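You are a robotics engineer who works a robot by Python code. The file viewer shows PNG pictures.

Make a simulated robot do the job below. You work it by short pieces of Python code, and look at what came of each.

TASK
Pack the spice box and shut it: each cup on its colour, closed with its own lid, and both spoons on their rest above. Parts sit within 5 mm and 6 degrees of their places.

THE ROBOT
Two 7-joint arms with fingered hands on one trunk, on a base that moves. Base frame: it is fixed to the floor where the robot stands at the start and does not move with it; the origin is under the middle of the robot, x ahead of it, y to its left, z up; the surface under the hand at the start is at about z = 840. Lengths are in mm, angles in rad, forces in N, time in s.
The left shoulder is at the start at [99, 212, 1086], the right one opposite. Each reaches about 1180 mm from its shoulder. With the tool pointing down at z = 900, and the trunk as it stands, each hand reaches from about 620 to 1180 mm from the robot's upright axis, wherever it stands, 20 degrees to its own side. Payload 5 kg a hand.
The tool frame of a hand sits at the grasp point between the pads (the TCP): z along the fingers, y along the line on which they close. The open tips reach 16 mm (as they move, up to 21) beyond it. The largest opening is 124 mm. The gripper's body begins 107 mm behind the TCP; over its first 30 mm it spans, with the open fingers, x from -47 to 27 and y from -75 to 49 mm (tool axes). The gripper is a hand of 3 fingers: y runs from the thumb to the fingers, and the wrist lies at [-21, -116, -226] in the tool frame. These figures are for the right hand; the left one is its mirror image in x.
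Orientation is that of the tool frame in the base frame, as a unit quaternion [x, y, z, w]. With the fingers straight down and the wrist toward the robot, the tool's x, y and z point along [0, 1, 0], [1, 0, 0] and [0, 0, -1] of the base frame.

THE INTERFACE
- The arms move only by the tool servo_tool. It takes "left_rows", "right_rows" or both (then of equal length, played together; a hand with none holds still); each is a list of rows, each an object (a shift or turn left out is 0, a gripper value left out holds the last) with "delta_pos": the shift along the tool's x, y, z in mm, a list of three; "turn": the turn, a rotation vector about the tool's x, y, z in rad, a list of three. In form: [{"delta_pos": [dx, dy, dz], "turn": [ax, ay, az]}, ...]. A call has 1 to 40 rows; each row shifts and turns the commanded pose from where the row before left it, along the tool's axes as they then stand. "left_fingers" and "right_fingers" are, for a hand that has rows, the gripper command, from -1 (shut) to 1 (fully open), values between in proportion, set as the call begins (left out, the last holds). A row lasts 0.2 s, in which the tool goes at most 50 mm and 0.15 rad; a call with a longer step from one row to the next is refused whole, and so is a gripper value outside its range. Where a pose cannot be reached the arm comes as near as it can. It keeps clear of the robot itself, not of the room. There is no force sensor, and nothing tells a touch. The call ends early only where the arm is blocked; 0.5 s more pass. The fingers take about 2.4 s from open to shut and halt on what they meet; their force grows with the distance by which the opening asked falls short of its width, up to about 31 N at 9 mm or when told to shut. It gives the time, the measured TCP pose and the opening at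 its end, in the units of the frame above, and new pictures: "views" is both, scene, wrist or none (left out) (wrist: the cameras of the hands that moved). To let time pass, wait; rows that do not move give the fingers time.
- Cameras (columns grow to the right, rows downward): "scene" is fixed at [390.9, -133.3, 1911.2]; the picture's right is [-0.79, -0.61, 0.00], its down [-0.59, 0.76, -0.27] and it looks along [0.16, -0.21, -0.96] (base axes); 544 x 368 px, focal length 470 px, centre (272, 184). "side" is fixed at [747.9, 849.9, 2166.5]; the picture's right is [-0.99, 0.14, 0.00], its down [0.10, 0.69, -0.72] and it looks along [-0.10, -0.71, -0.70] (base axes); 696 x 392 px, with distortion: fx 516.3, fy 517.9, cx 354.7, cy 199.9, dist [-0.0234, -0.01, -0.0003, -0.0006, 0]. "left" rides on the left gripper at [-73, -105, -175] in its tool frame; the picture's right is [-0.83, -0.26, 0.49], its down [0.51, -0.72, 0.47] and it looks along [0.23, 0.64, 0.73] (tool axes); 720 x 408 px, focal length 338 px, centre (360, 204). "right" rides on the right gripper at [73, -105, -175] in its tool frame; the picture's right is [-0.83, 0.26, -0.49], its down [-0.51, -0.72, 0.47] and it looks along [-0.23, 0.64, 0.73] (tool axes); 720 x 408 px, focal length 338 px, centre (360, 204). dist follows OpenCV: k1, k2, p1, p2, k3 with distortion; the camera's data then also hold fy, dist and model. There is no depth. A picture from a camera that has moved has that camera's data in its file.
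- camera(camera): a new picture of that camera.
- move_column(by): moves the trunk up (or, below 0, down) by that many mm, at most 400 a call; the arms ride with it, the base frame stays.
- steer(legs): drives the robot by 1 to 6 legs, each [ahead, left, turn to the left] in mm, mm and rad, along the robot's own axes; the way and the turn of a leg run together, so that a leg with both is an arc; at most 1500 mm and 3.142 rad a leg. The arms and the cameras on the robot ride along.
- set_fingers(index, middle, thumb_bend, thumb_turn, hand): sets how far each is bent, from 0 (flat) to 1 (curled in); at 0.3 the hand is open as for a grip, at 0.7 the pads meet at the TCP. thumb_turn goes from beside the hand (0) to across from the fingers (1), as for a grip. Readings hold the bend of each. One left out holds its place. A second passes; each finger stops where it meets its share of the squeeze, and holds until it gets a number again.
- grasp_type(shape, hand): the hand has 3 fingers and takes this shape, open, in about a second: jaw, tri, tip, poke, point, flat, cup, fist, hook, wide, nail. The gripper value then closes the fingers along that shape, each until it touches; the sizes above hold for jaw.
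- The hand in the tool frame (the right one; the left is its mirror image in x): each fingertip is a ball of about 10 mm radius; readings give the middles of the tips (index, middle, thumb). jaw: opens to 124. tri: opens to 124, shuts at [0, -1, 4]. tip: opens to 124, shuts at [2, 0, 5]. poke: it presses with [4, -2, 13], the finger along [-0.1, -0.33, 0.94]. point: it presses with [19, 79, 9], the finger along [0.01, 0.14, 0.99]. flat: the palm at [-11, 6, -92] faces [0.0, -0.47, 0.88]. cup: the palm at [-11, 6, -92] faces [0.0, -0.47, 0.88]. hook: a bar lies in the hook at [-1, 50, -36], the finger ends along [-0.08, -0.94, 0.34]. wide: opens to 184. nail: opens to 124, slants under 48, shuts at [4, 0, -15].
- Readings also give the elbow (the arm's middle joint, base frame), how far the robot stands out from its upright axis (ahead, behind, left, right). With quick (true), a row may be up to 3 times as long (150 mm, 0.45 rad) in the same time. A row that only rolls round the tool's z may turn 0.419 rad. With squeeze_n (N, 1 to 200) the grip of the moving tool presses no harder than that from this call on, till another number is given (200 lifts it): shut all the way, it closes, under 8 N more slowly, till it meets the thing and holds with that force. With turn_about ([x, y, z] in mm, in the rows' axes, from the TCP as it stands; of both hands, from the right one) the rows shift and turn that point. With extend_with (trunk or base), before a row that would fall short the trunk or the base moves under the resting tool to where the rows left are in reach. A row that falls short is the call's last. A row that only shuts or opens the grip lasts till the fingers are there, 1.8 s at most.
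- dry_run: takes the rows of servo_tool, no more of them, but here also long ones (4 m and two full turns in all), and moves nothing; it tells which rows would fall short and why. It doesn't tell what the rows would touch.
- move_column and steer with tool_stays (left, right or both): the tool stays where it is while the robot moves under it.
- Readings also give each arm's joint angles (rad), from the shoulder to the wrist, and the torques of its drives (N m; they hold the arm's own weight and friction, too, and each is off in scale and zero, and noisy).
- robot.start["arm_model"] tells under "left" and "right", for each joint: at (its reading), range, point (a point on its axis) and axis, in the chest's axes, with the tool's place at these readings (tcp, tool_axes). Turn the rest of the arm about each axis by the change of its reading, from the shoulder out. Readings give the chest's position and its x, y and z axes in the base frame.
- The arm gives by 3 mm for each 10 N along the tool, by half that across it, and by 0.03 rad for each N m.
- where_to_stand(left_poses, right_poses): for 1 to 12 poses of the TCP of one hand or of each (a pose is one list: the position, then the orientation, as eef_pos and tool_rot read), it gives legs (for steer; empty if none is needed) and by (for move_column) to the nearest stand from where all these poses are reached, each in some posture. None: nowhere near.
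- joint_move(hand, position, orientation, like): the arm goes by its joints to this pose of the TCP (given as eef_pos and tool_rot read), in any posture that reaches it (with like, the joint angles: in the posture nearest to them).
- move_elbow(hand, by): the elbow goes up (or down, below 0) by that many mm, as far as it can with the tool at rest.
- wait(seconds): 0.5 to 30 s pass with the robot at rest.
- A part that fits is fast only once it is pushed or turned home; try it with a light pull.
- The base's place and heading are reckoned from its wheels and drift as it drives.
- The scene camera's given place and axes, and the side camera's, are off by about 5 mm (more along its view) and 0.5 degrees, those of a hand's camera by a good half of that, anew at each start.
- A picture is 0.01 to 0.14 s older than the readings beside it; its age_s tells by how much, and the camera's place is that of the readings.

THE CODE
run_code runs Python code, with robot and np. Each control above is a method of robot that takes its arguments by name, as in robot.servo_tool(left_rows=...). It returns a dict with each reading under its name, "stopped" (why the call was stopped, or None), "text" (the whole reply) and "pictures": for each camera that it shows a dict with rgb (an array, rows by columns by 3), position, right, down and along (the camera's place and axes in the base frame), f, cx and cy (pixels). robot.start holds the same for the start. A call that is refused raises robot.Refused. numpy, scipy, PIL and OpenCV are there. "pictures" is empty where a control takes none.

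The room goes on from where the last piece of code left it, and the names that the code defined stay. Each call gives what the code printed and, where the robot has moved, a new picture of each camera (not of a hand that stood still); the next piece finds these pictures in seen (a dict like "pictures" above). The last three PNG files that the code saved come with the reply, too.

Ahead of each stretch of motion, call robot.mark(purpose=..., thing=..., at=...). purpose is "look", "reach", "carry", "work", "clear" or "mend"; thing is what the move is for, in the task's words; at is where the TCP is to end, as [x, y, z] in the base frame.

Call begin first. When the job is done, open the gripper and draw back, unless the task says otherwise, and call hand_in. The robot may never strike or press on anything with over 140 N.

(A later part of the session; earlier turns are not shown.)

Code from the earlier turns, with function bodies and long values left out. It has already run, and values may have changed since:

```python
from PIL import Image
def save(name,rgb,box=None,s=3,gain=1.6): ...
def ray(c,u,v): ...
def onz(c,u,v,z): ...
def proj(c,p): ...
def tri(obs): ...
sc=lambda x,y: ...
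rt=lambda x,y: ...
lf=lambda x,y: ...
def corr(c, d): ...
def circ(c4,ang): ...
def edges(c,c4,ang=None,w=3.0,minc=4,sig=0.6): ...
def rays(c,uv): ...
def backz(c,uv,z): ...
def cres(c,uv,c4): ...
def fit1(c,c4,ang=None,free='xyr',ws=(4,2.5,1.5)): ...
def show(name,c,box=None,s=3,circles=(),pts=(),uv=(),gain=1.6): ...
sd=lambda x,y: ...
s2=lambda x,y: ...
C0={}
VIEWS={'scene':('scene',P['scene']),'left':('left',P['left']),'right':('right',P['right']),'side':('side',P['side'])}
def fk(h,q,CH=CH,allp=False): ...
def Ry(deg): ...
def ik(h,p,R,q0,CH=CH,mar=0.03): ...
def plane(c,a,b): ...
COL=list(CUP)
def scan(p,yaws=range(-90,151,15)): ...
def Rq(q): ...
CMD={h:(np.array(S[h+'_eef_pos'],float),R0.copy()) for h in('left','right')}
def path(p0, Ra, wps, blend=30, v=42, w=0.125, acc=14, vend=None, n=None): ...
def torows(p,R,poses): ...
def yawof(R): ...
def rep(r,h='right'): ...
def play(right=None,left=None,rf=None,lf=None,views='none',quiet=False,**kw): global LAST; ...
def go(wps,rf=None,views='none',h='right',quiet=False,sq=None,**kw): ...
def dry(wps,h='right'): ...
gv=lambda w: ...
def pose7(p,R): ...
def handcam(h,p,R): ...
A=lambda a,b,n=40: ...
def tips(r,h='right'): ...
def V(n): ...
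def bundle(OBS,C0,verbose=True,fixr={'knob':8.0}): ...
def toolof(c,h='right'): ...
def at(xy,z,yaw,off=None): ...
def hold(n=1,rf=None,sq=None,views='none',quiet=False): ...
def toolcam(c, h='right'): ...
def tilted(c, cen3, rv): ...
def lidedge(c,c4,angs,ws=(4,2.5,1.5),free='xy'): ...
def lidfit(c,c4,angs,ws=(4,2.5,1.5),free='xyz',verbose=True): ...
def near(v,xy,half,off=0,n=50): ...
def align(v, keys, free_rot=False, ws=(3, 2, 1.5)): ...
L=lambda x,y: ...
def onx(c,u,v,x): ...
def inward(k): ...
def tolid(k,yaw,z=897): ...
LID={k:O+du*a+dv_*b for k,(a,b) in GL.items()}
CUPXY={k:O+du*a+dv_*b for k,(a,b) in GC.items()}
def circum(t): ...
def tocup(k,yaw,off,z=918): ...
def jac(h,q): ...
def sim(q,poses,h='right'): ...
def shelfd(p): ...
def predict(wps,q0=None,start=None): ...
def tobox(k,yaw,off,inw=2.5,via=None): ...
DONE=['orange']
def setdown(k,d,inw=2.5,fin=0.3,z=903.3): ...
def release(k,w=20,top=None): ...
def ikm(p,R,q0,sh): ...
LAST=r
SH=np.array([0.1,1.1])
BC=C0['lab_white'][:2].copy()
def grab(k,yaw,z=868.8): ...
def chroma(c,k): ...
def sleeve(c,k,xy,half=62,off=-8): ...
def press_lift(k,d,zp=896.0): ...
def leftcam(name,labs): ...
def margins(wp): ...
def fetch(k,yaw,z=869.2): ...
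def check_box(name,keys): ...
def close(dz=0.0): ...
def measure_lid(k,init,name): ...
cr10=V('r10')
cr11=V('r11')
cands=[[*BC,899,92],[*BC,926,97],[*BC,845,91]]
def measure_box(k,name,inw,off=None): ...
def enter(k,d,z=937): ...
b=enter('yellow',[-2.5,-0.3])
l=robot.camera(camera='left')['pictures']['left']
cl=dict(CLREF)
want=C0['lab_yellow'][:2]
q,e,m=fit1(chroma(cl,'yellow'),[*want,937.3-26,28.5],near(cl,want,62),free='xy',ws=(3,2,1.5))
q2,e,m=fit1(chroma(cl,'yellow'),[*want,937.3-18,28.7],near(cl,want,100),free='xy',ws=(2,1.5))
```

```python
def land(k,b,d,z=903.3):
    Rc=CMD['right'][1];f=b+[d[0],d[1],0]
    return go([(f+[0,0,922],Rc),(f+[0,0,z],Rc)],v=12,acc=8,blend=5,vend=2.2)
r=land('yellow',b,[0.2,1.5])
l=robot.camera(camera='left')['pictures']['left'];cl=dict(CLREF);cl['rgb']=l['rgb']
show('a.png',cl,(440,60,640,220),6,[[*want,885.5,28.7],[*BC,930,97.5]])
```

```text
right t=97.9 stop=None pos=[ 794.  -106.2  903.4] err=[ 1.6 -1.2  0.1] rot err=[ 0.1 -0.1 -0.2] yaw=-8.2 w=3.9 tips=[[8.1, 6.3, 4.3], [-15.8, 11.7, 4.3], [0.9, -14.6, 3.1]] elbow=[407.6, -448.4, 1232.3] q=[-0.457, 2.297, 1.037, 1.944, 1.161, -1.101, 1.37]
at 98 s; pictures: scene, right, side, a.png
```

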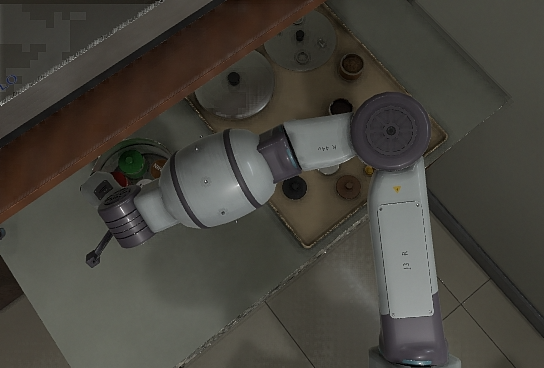

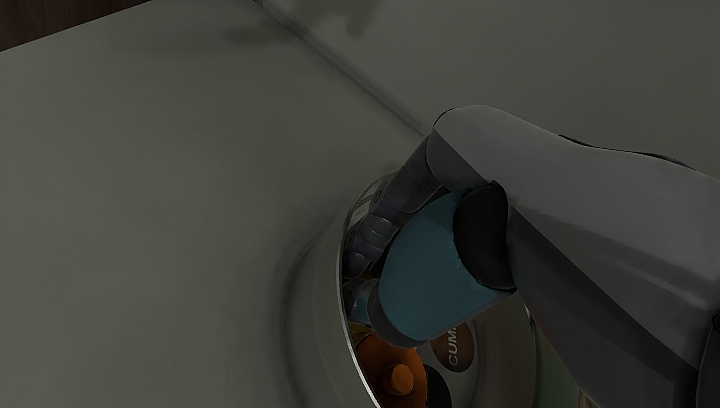

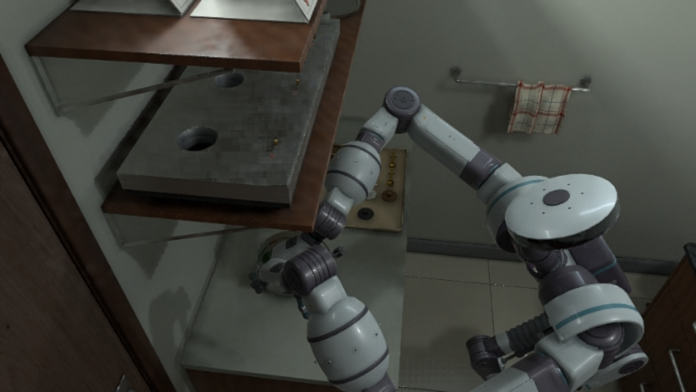

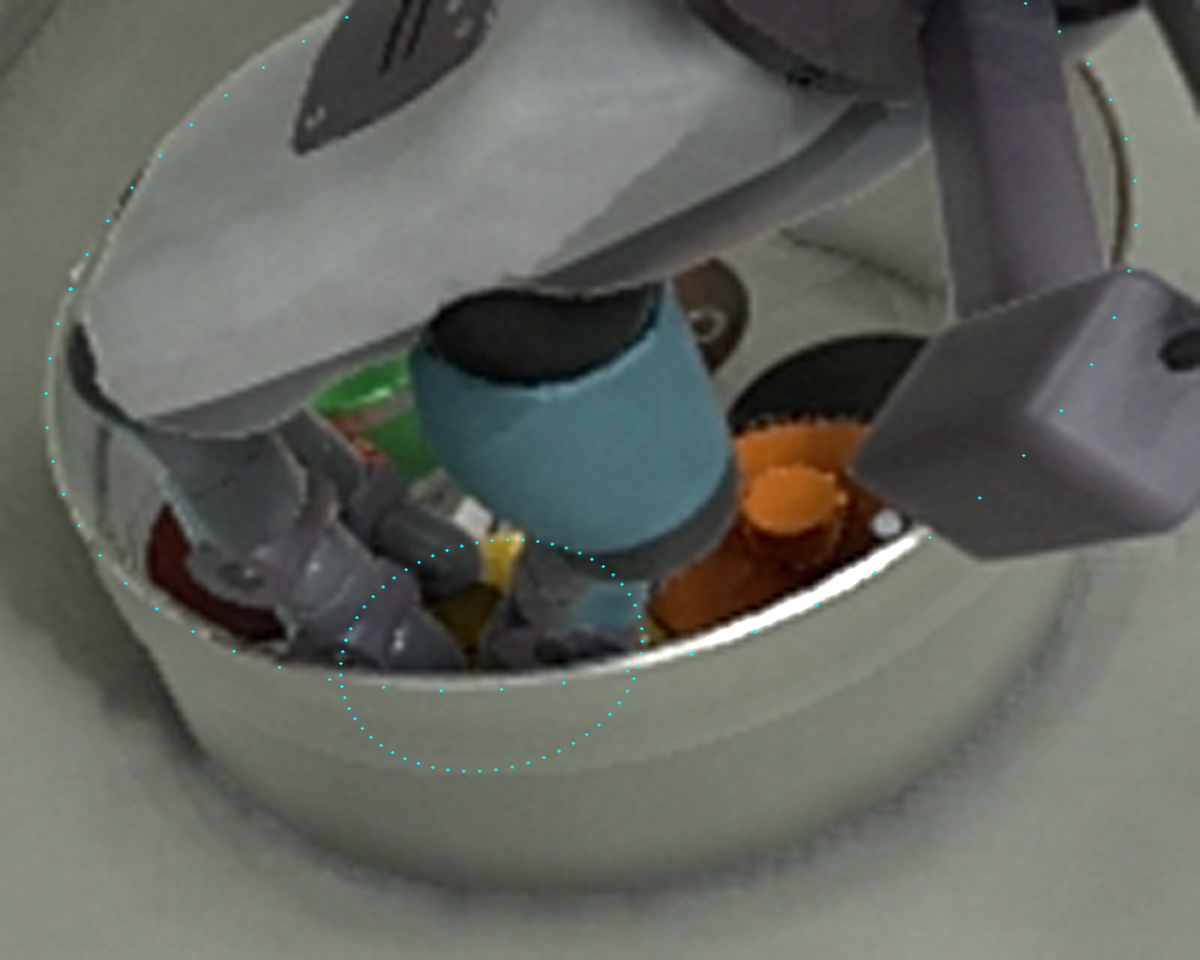

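```python
for nme,c in(('ref',CLREF),('now',cl)):
    q,e,m=fit1(c,[*BC,930,97.5],near(c,BC,75,n=80),free='xy',ws=(2,1.5));print(nme,q[:2]-BC,len(e),round(m,2))
    q,e,m=fit1(c,[*C0['lab_orange'][:2],899,8],free='xy',ws=(2,1.5));print(nme,q[:2]-C0['lab_orange'][:2],len(e),round(m,2))
a=show(None,CLREF,(440,100,640,220),6,gain=2.2);b_=show(None,cl,(440,100,640,220),6,gain=2.2)
Image.fromarray(np.vstack([a,b_])).save('a.png')
```

```text
ref [ 0.6 -0. ] 35 0.13
ref [1.1 0.4] 42 0.2
now [0.7 0.1] 31 0.19
now [1.3 0. ] 44 0.17
at 98 s; pictures: a.png
```

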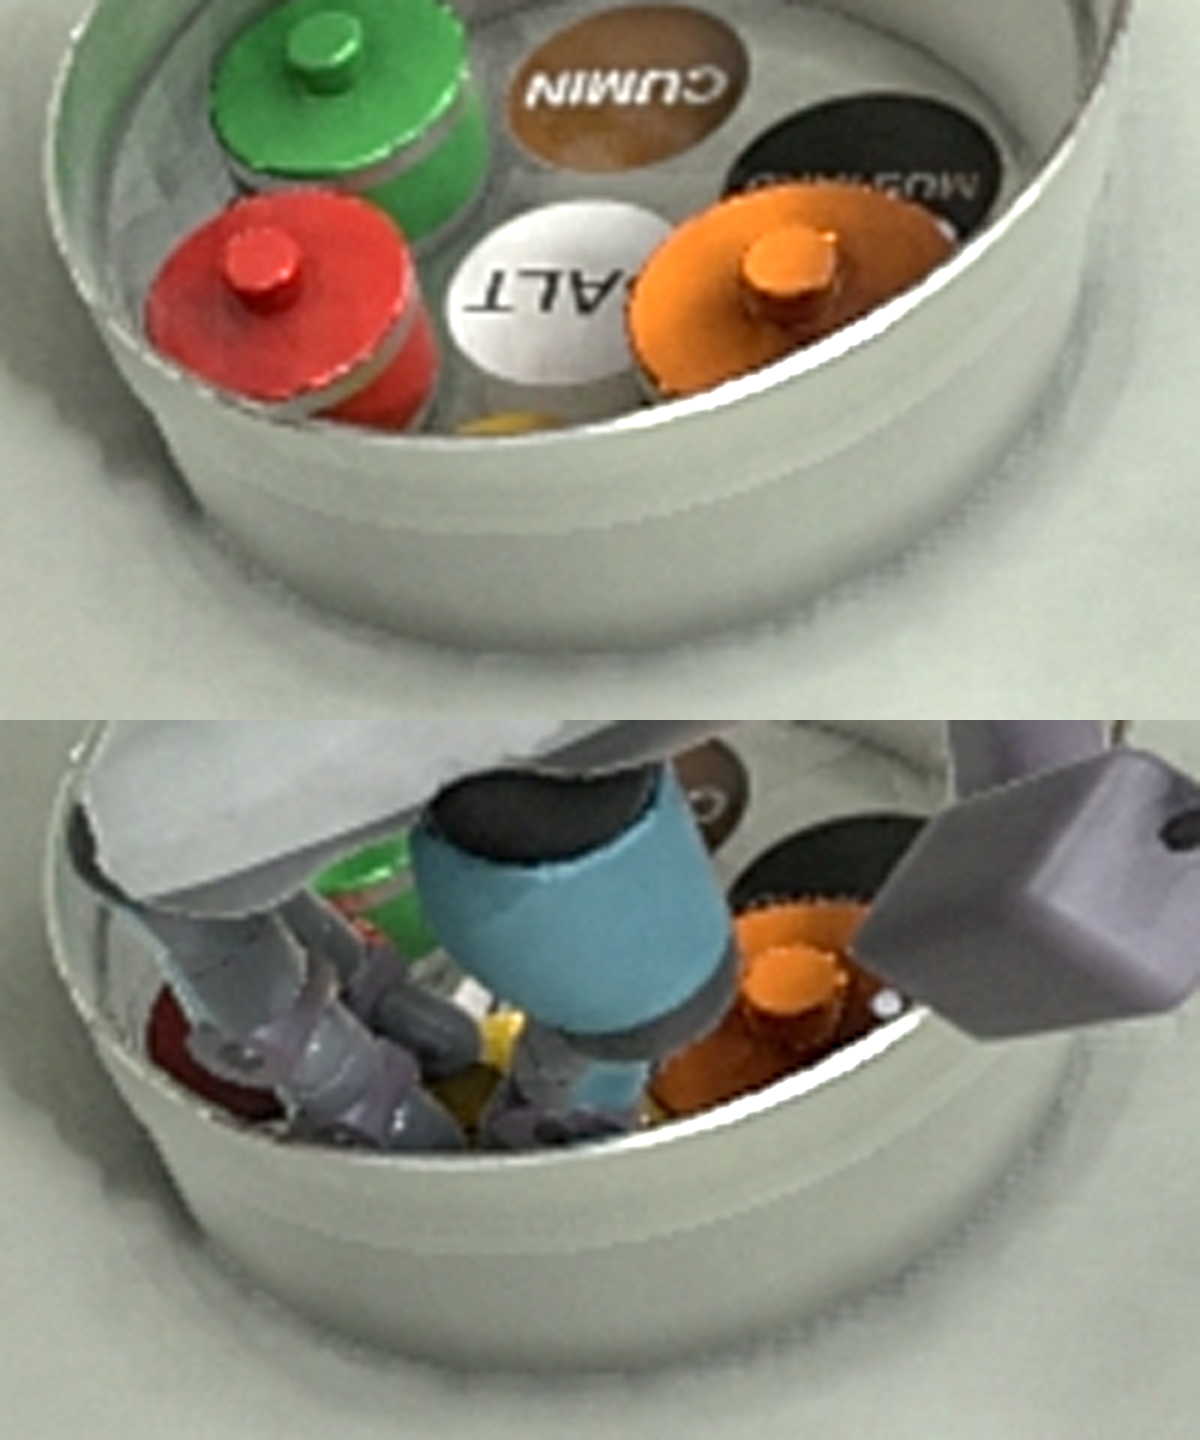

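```python
r=release('yellow cup');DONE.append('yellow')
pc,Rc=CMD['right']
wp=[(np.array([pc[0],pc[1],985]),Rc),at(LID['black'],945,5),at(LID['black'],869,5),at(CUPXY['black'],920,-5),at(CUPXY['black'],1004,-5),at(C0['lab_black'],1000,-32),at(C0['lab_black'],903,-32)]
margins(wp)
r=fetch('black',5,z=868.6)
check_box('21',DONE)
g=robot.camera(camera='right')['pictures']['right']
show('a.png',toolcam(g),(280,210,420,350),5,[[-4.6,1.2,18.5,28.8],[-4.6,1.2,4.5,8]],gain=2.2)
```

```text
right t=100.4 stop=None pos=[ 794.3 -105.5  924.2] err=[ 1.9 -0.5 -1.1] rot err=[ 0.1 -0.1 -0.2] yaw=-8.2 w=22.0 tips=[[8.0, 20.4, 4.8], [-15.8, 18.9, 5.1], [-0.3, -20.9, 2.9]] elbow=[406.2, -447.3, 1243.2] q=[-0.428, 2.299, 1.044, 1.937, 1.199, -1.115, 1.344]
margin [0.72, 0.27, 1.33, 0.18, 1.44, 0.55, 1.34] shelf 180 end [-0.43, 2.16, 1.04, 2.04, 1.11, -1.37, 1.66]
right t=104.5 stop=None pos=[ 516.4 -380.8  869.3] err=[0.4 1.1 0.7] rot err=[ 0.2  0.2 -0.2] yaw=4.8 w=27.0 tips=[[8.8, 23.1, 5.7], [-15.7, 22.4, 5.0], [-0.4, -24.0, 3.1]] elbow=[5.1, -570.3, 979.3] q=[-0.206, 1.199, 1.014, 2.337, 1.257, -1.243, 0.38]
l21 offsets [[-0.2, -1.2], [0.2, -1.3], [-0.2, -1.3]]
orange left [ 0.7 -0.3] 41 0.11 knob [0.7 0.1] 41 scene [1.4 1.1] 34 0.28
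green left [ 2.7 -1.4] 28 0.52 knob [ 0.3 -0.2] 44 scene [-1.4 -0. ] 27 0.56
red left [-1.1  0.7] 44 0.25 knob [-1.1  1.5] 46 scene [-0.3  2. ] 34 0.19
yellow left [-0.3 -0.6] 43 0.18 knob [-0.3 -0.2] 48 scene [ 0.3 -0. ] 40 0.28
at 105 s; pictures: scene, right, side, b.png, a.png
```

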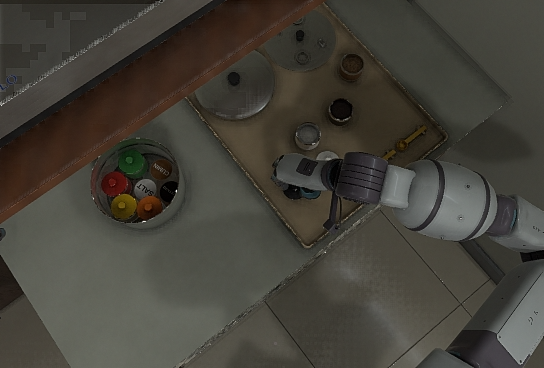

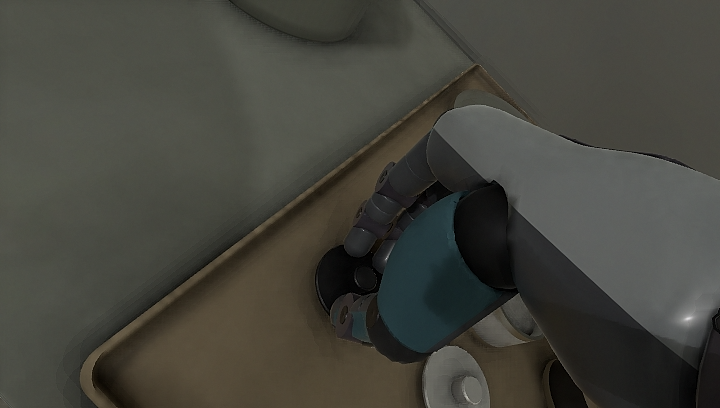

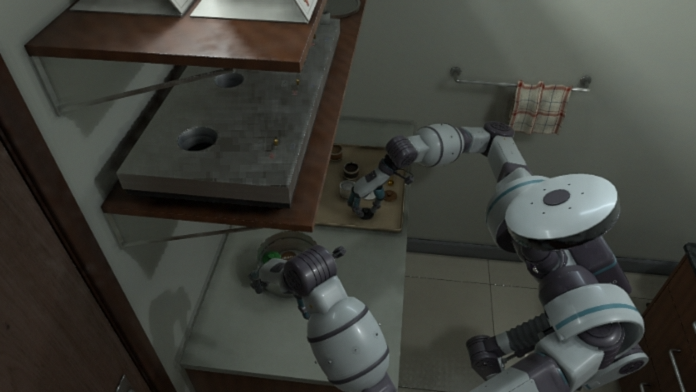

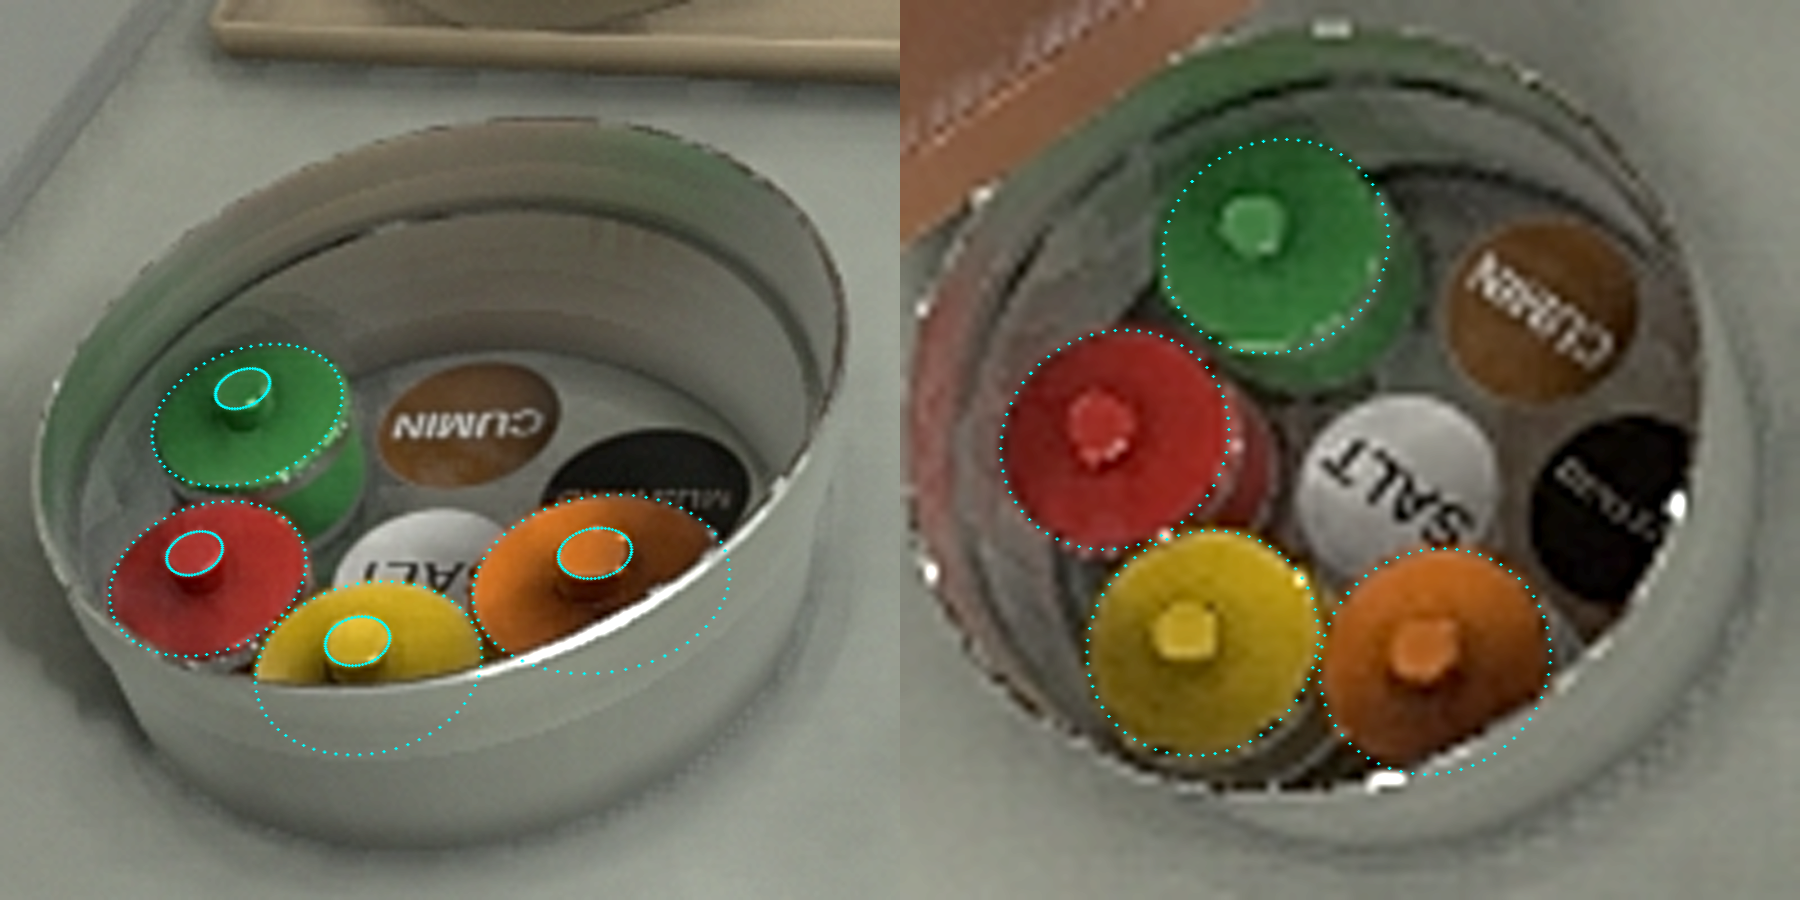

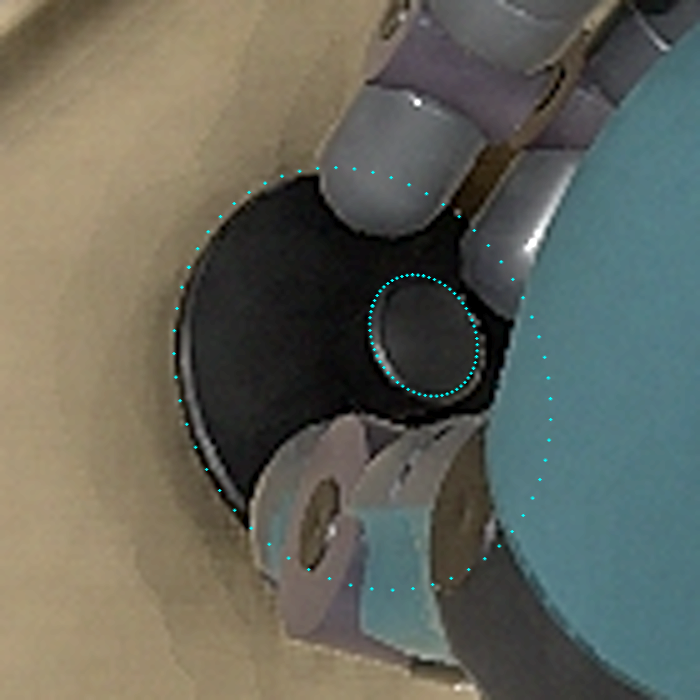

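```python
off=close()
assert 15.3<off[2]<18
r=tocup('black',-5,off+[0,-.3,0])
d=measure_lid('black',off,'r22')
```

```text
right t=106.3 stop=None pos=[ 516.6 -380.8  869.7] err=[0.6 1.1 1.1] rot err=[ 0.2  0.2 -0.2] yaw=4.8 w=7.1 tips=[[8.1, 10.4, 4.4], [-16.0, 10.5, 5.7], [1.0, -15.6, 3.6]] elbow=[5.1, -570.3, 979.3] q=[-0.206, 1.199, 1.014, 2.337, 1.258, -1.243, 0.38]
tips [-4.  -0.3 16.1]
right t=108.9 stop=None pos=[ 539.6 -595.2  919.1] err=[-0.2  0.5  1.1] rot err=[-0.  -0.2 -0.1] yaw=-5.1 w=6.5 tips=[[8.1, 10.4, 4.4], [-16.0, 10.5, 5.7], [-0.3, -15.1, 3.4]] elbow=[10.7, -571.4, 978.3] q=[-0.152, 1.206, 1.15, 1.904, 1.367, -1.319, 0.086]
level fit [-5.5 -1.3 20.5 28.8] 64 0.23 | tilt fit [-5.6 -1.2 20. ] [-1.7 -1.5] sd [0.1 0.1 0.4 0.5 0.7]
sleeve black 877.7 [ 0.9 -0.9] 50 0.2
sleeve black 851.8 [-1.5  0.9] 50 0.15
tool [-1.4  0.1  0.7] lid world [ 536.7 -600.9  898.1] d [1.9 1.4] tips [-4.   0.2 15.8]
at 109 s; pictures: scene, right, side, a.png
```

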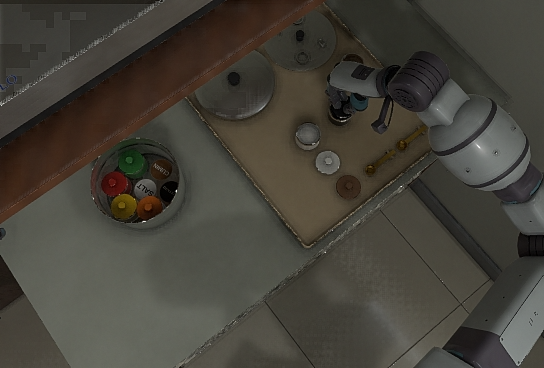

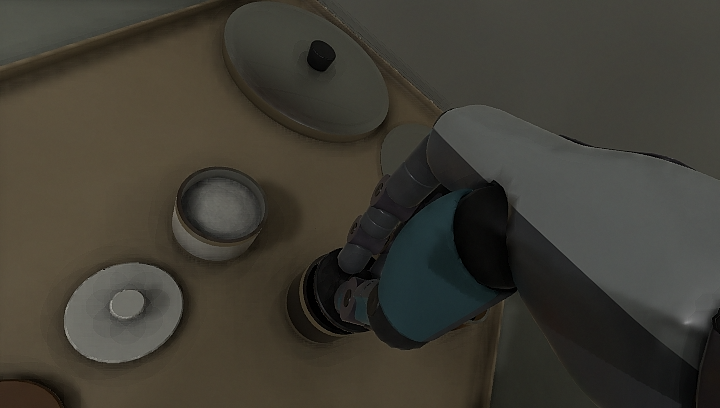

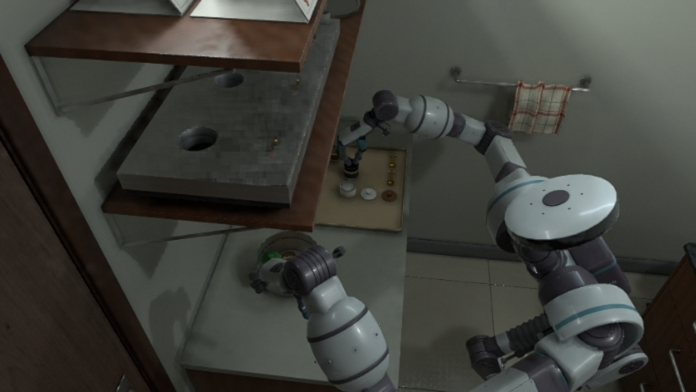

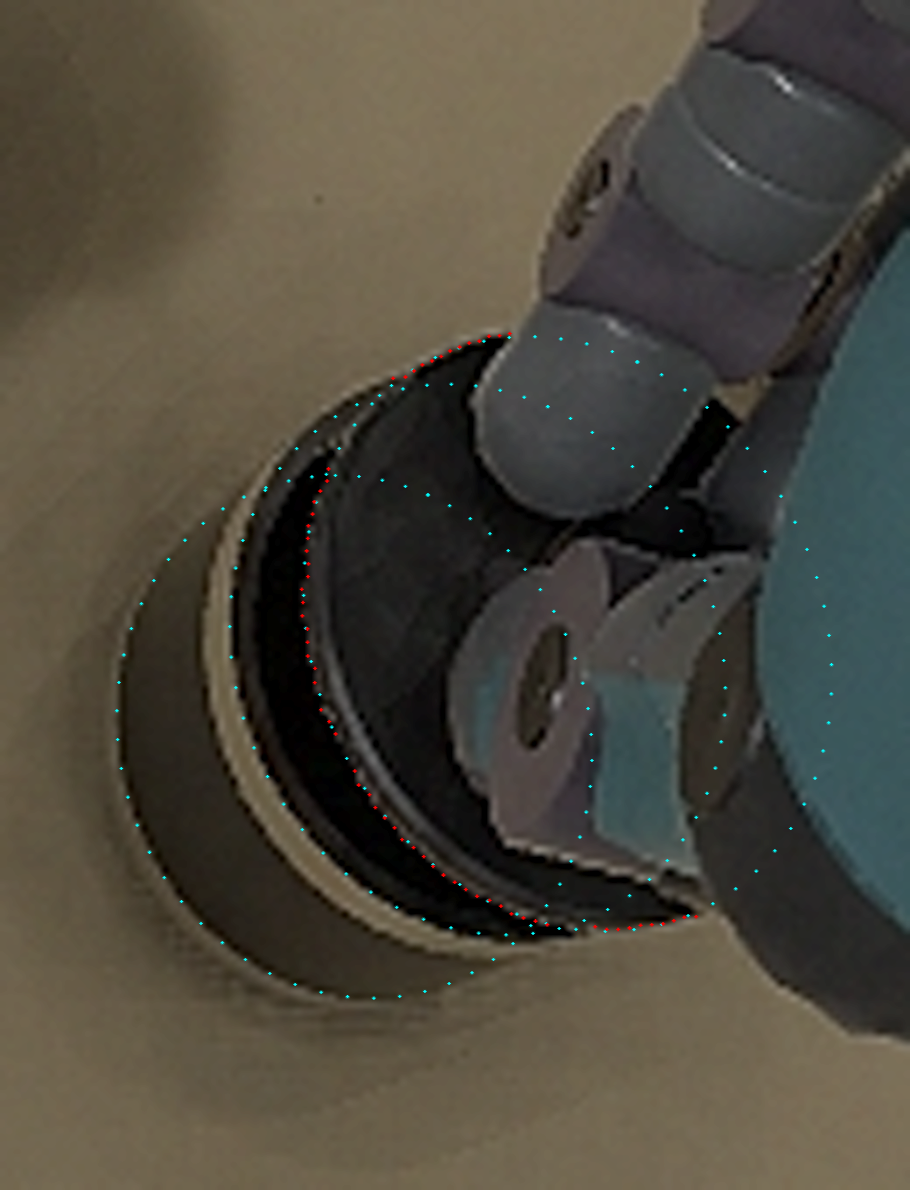

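```python
res=press_lift('black',[0.7,2.1],zp=896.3)
```

```text
right t=110.6 stop=None pos=[ 539.9 -593.5  902.8] err=[-0.6  0.1  6.5] rot err=[-0.4 -0.4 -0.1] yaw=-5.1 w=7.0 tips=[[8.6, 9.4, 3.9], [-16.0, 10.5, 5.7], [-0.3, -15.1, 3.4]] elbow=[6.9, -568.3, 972.3] q=[-0.155, 1.194, 1.122, 1.915, 1.347, -1.288, 0.089]
pressed at 903.7106815799152
right t=111.9 stop=None pos=[ 539.7 -592.5  914.7] err=[-0.8  1.1 -1.3] rot err=[ 0.   0.  -0.1] yaw=-5.1 w=5.5 tips=[[8.6, 9.4, 3.9], [-16.0, 10.5, 5.7], [-0.3, -15.1, 3.4]] elbow=[11.0, -570.1, 976.0] q=[-0.145, 1.203, 1.14, 1.913, 1.36, -1.318, 0.093]
tips [-4.1  0.2 15.7]
26 [-5.2 -2.1 26.  28.5] 46 0.07
52 [-6.  -1.7 52.  28.5] 50 0.11
at 112 s; pictures: scene, right, side, a.png
```

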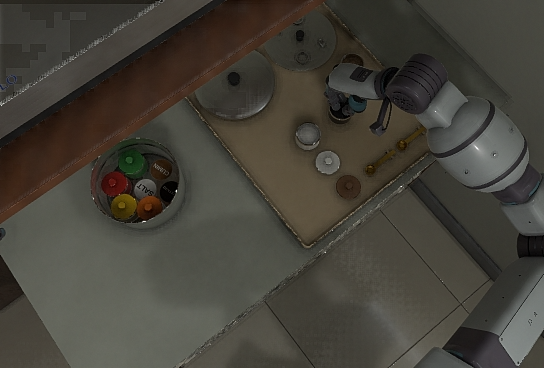

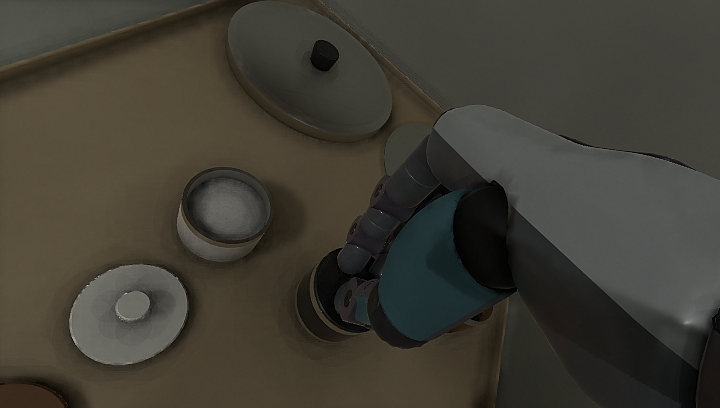

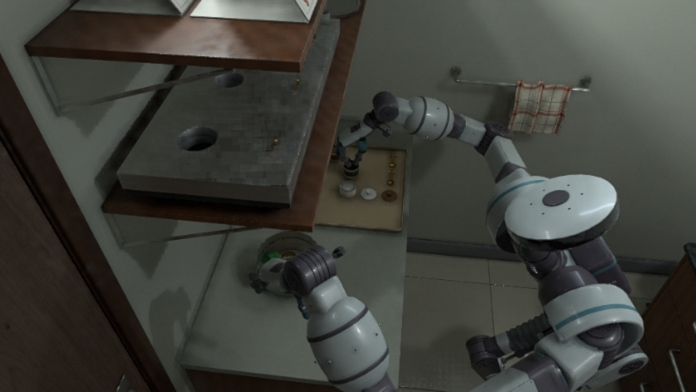

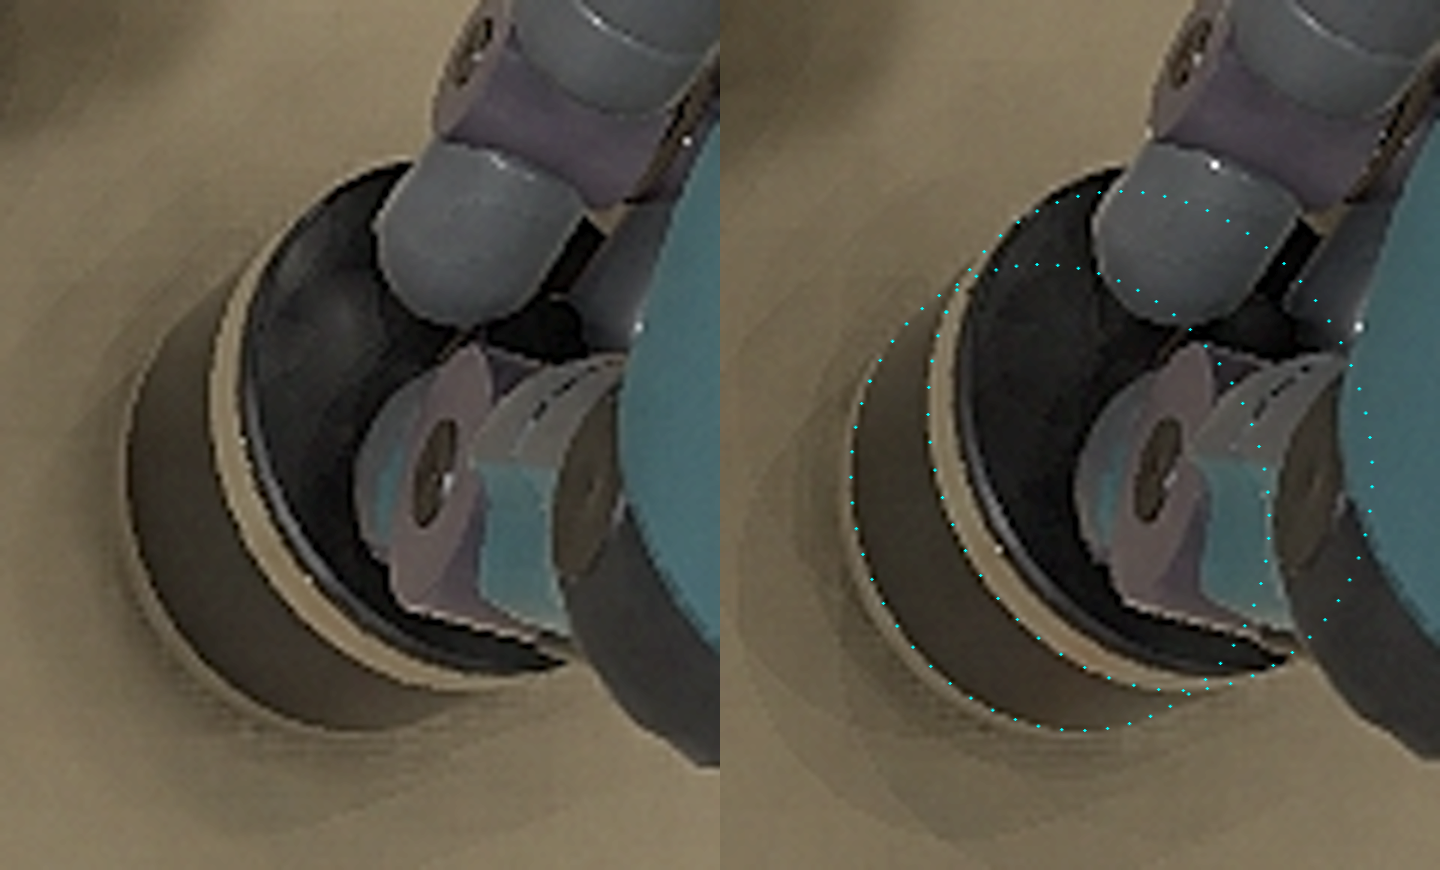

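```python
def tobox(k,yaw,off,inw,bias=(-2.5,0)):
    pc,Rc=CMD['right'];t=at(C0['lab_'+k][:2]+inw*inward(k)[:2]+bias,1000,yaw,off)
    robot.mark(purpose='carry',thing=k+' cup',at=t[0].tolist())
    d=t[0]-pc;d[2]=0;d/=np.linalg.norm(d)
    a=np.array([pc[0],pc[1],1004.])+d*8
    return go([(a,Rc),t],blend=60,v=38,acc=9)
r=tobox('black',-32,np.array([-5.0,-0.6]),0.8)
measure_box('black','23',0.8)
```

```text
right t=115.8 stop=None pos=[ 749.2 -201.5 1001.8] err=[ 2.8 -1.2  1.8] rot err=[ 0.1 -0.4  0.1] yaw=-31.9 w=5.2 tips=[[8.6, 9.4, 3.9], [-16.0, 10.5, 5.7], [-0.3, -15.1, 3.4]] elbow=[346.0, -491.5, 1246.9] q=[-0.321, 2.159, 1.107, 2.0, 1.246, -1.461, 1.552]
knob orange [0.6 0.5] 47; knob green [0.  0.3] 38; knob red [-1.2  2. ] 47; 
left cam: cup-want 26 [ 0.9 -1.2] 50 0.05
left cam: cup-want 52 [ 1.  -2.5] 50 0.05
in hand 26 [-5.3 -1.9] 46 0.09
in hand 52 [-4.9 -1.7] 24 0.48
r23 offsets [[-2.8, 1.2], [-2.7, 1.6], [-2.6, 1.2]]
right cam: cup-want [ 0.5 -1. ] tool-cmd [ 1.4 -0.3  1.6] tips [-4.1  0.2 15.7]
at 116 s; pictures: scene, right, side, a.png
```

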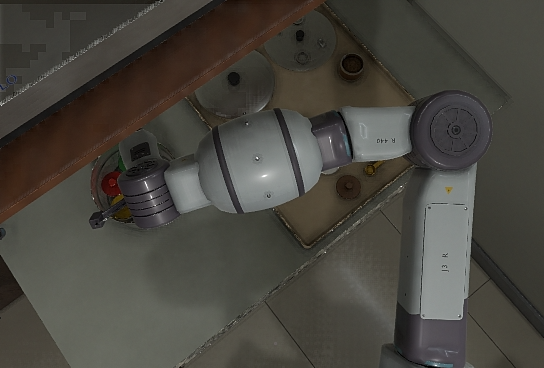

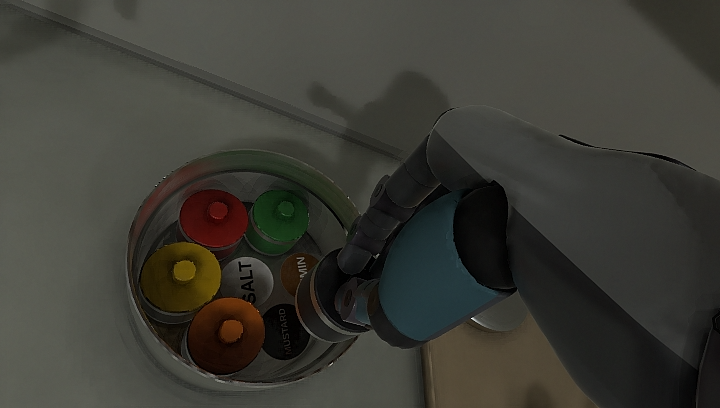

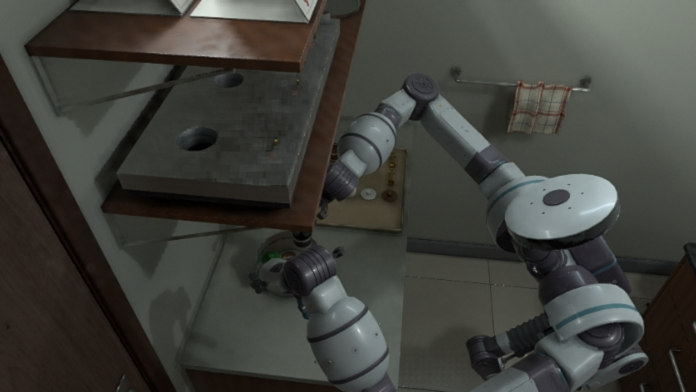

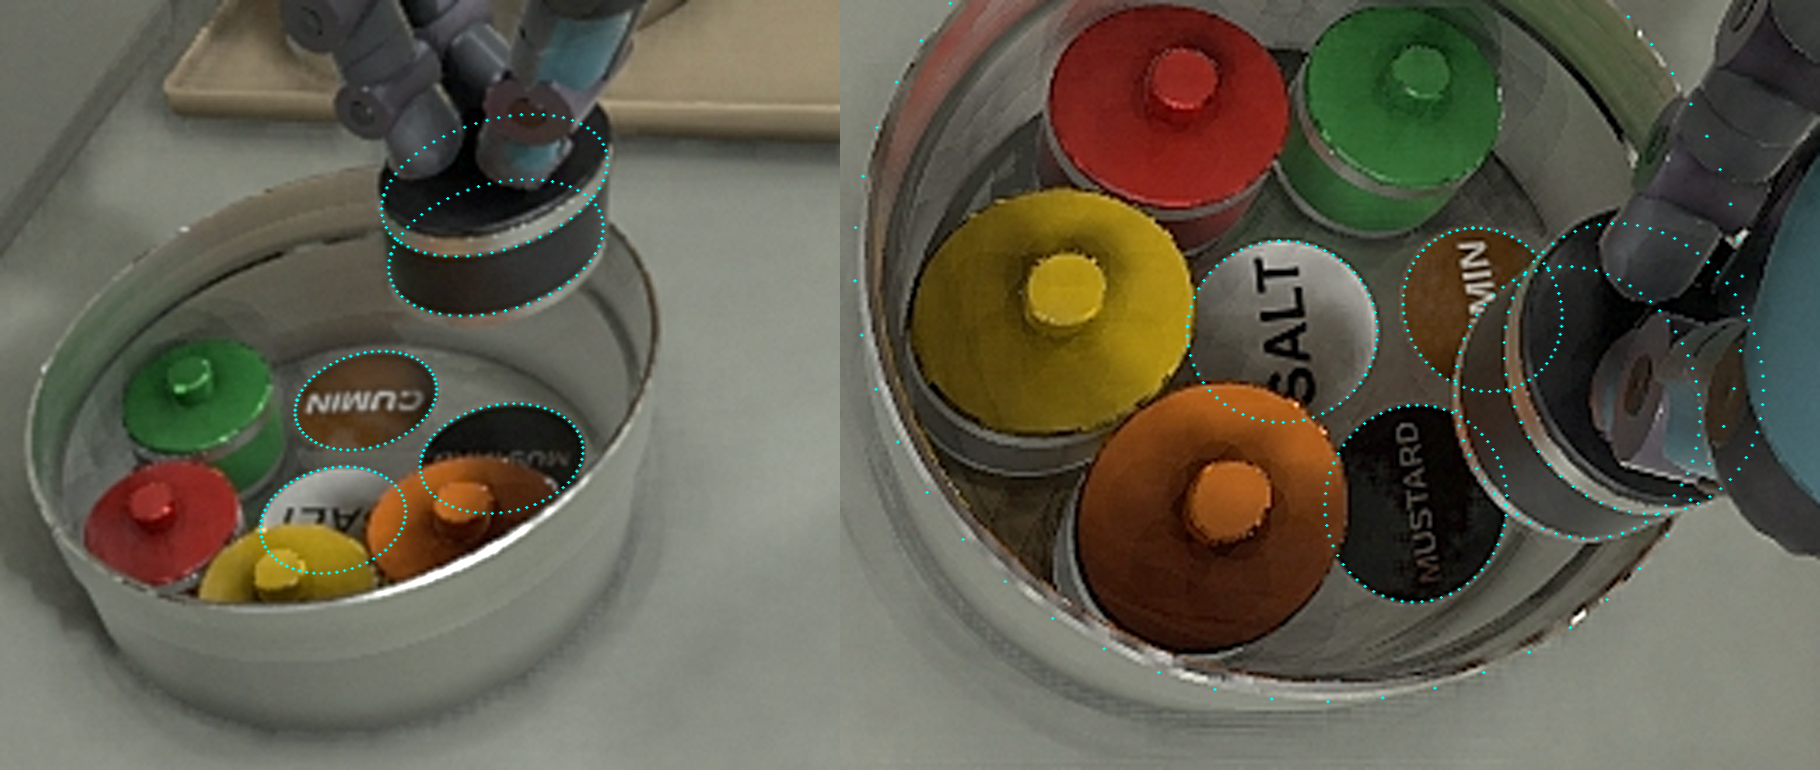

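```python
r=setdown('black',[-0.7,1.1],inw=0.8,fin=0.1,z=903.0)
l=robot.camera(camera='left')['pictures']['left'];cl=dict(CLREF);cl['rgb']=l['rgb']
want=C0['lab_black'][:2]
show('a.png',cl,(440,20,660,220),5,[[*want,885.5,28.7],[*want,877.7,28.5],[*BC,930,97.5]])
```

```text
right t=118.2 stop=None pos=[ 746.5 -200.2  906.3] err=[ 1.4 -0.7  3.3] rot err=[ 0.1 -0.4  0.1] yaw=-31.9 w=5.2 tips=[[8.6, 9.4, 3.9], [-16.0, 10.5, 5.7], [-0.3, -15.1, 3.4]] elbow=[362.9, -493.5, 1211.2] q=[-0.44, 2.152, 1.047, 2.049, 1.105, -1.382, 1.663]
at 118 s; pictures: scene, right, side, a.png
```

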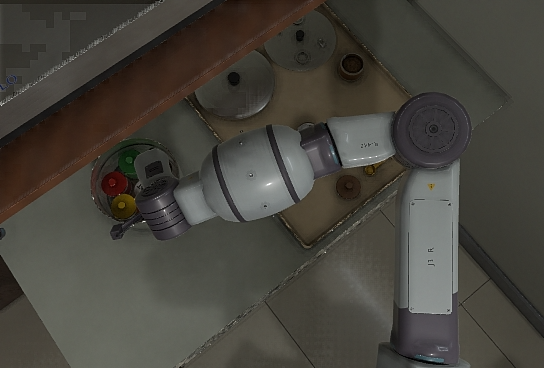

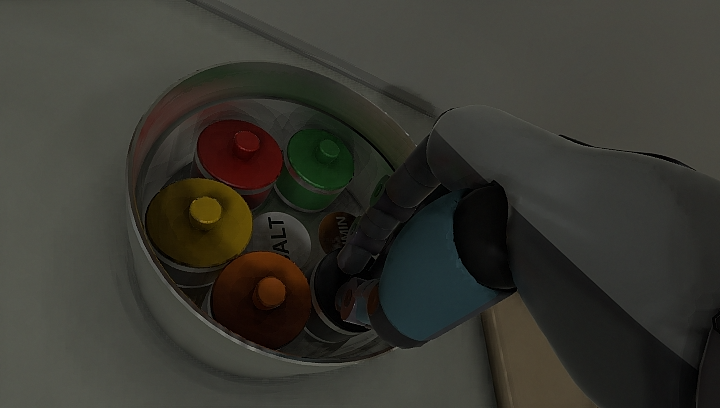

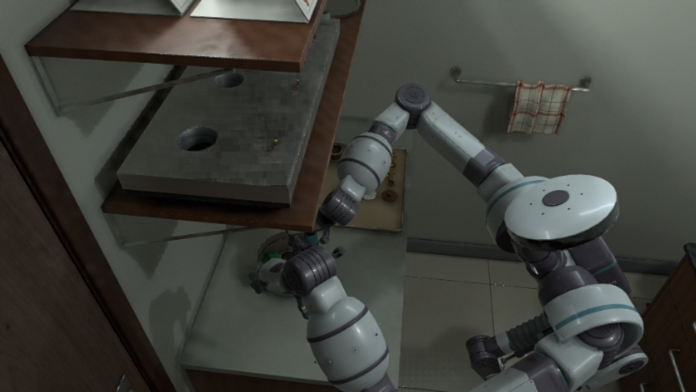

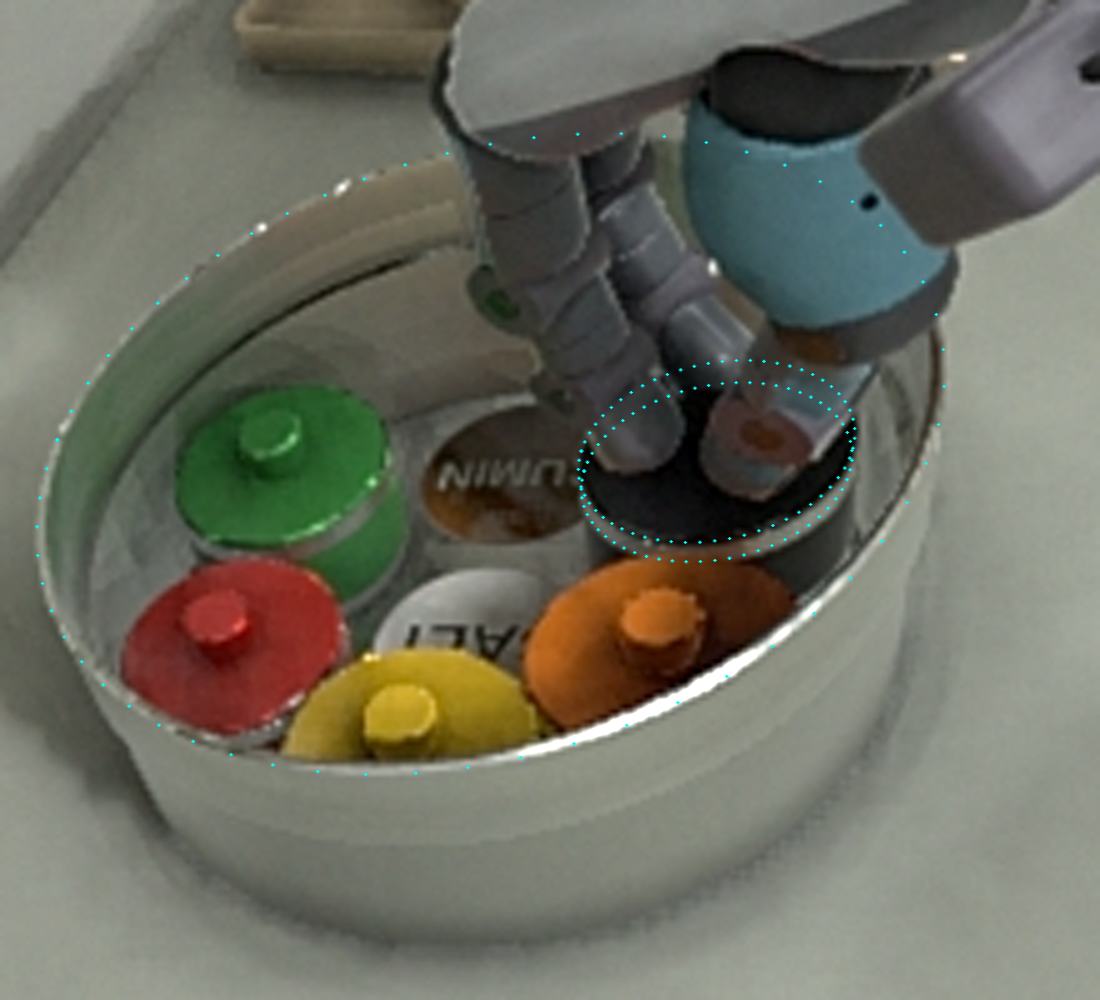

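```python
r=release('black cup');DONE.append('black')
pc,Rc=CMD['right']
wp=[(np.array([pc[0],pc[1],985]),Rc),at(LID['brown'],945,20),at(LID['brown'],869,20),at(CUPXY['brown'],920,20),at(CUPXY['brown'],1004,20),at(C0['lab_brown'],1000,25),at(C0['lab_brown'],903,25)]
margins(wp)
r=fetch('brown',20,z=868.6)
check_box('24',DONE)
g=robot.camera(camera='right')['pictures']['right'];VIEWS['r24']=('right',g)
show('a.png',toolcam(g),(280,210,420,350),5,[[-4.6,1.2,18.5,28.8],[-4.6,1.2,4.5,8]],gain=2.2)
```

```text
right t=120.8 stop=None pos=[ 746.6 -200.4  926.8] err=[ 1.5 -0.9  1.8] rot err=[ 0.1 -0.4  0.1] yaw=-31.9 w=21.1 tips=[[9.1, 18.4, 5.4], [-15.8, 20.0, 5.0], [-0.1, -21.4, 2.8]] elbow=[356.7, -491.9, 1221.5] q=[-0.407, 2.152, 1.056, 2.044, 1.14, -1.398, 1.641]
margin [0.76, 0.41, 1.27, 0.2, 1.06, 0.49, 1.37] shelf 181 end [-0.35, 2.08, 0.88, 1.79, 1.65, -0.73, 0.26]
right t=125.0 stop=None pos=[ 415.8 -458.4  868.5] err=[ 0.5  1.  -0.1] rot err=[-0.1 -0.1 -0.2] yaw=19.8 w=26.6 tips=[[9.0, 23.3, 5.3], [-16.3, 23.7, 5.3], [-0.1, -23.9, 3.8]] elbow=[-83.0, -512.6, 898.9] q=[-0.185, 0.918, 1.211, 2.26, 1.55, -1.419, -0.241]
l24 offsets [[-0.7, -1.2], [0.1, -1.2]]
orange left [ 0.9 -0.2] 41 0.17 knob [0.7 0.2] 48 scene [1.2 1.1] 34 0.26
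green left [ 0.8 -0.5] 42 0.15 knob [0.2 0.1] 48 scene [ 1.6 -0.5] 31 0.58
red left [-1.1  0.6] 45 0.2 knob [-1.3  1.6] 48 scene [-0.4  1.9] 34 0.18
yellow left [-0.1 -0.7] 43 0.22 knob [-0.6 -0.5] 47 scene [0.1 0. ] 40 0.23
black left [-0.2 -0.5] 46 0.06 knob [-0.8 -0.4] 46 scene [0.4 0.4] 34 0.3
at 125 s; pictures: scene, right, side, b.png, a.png
```

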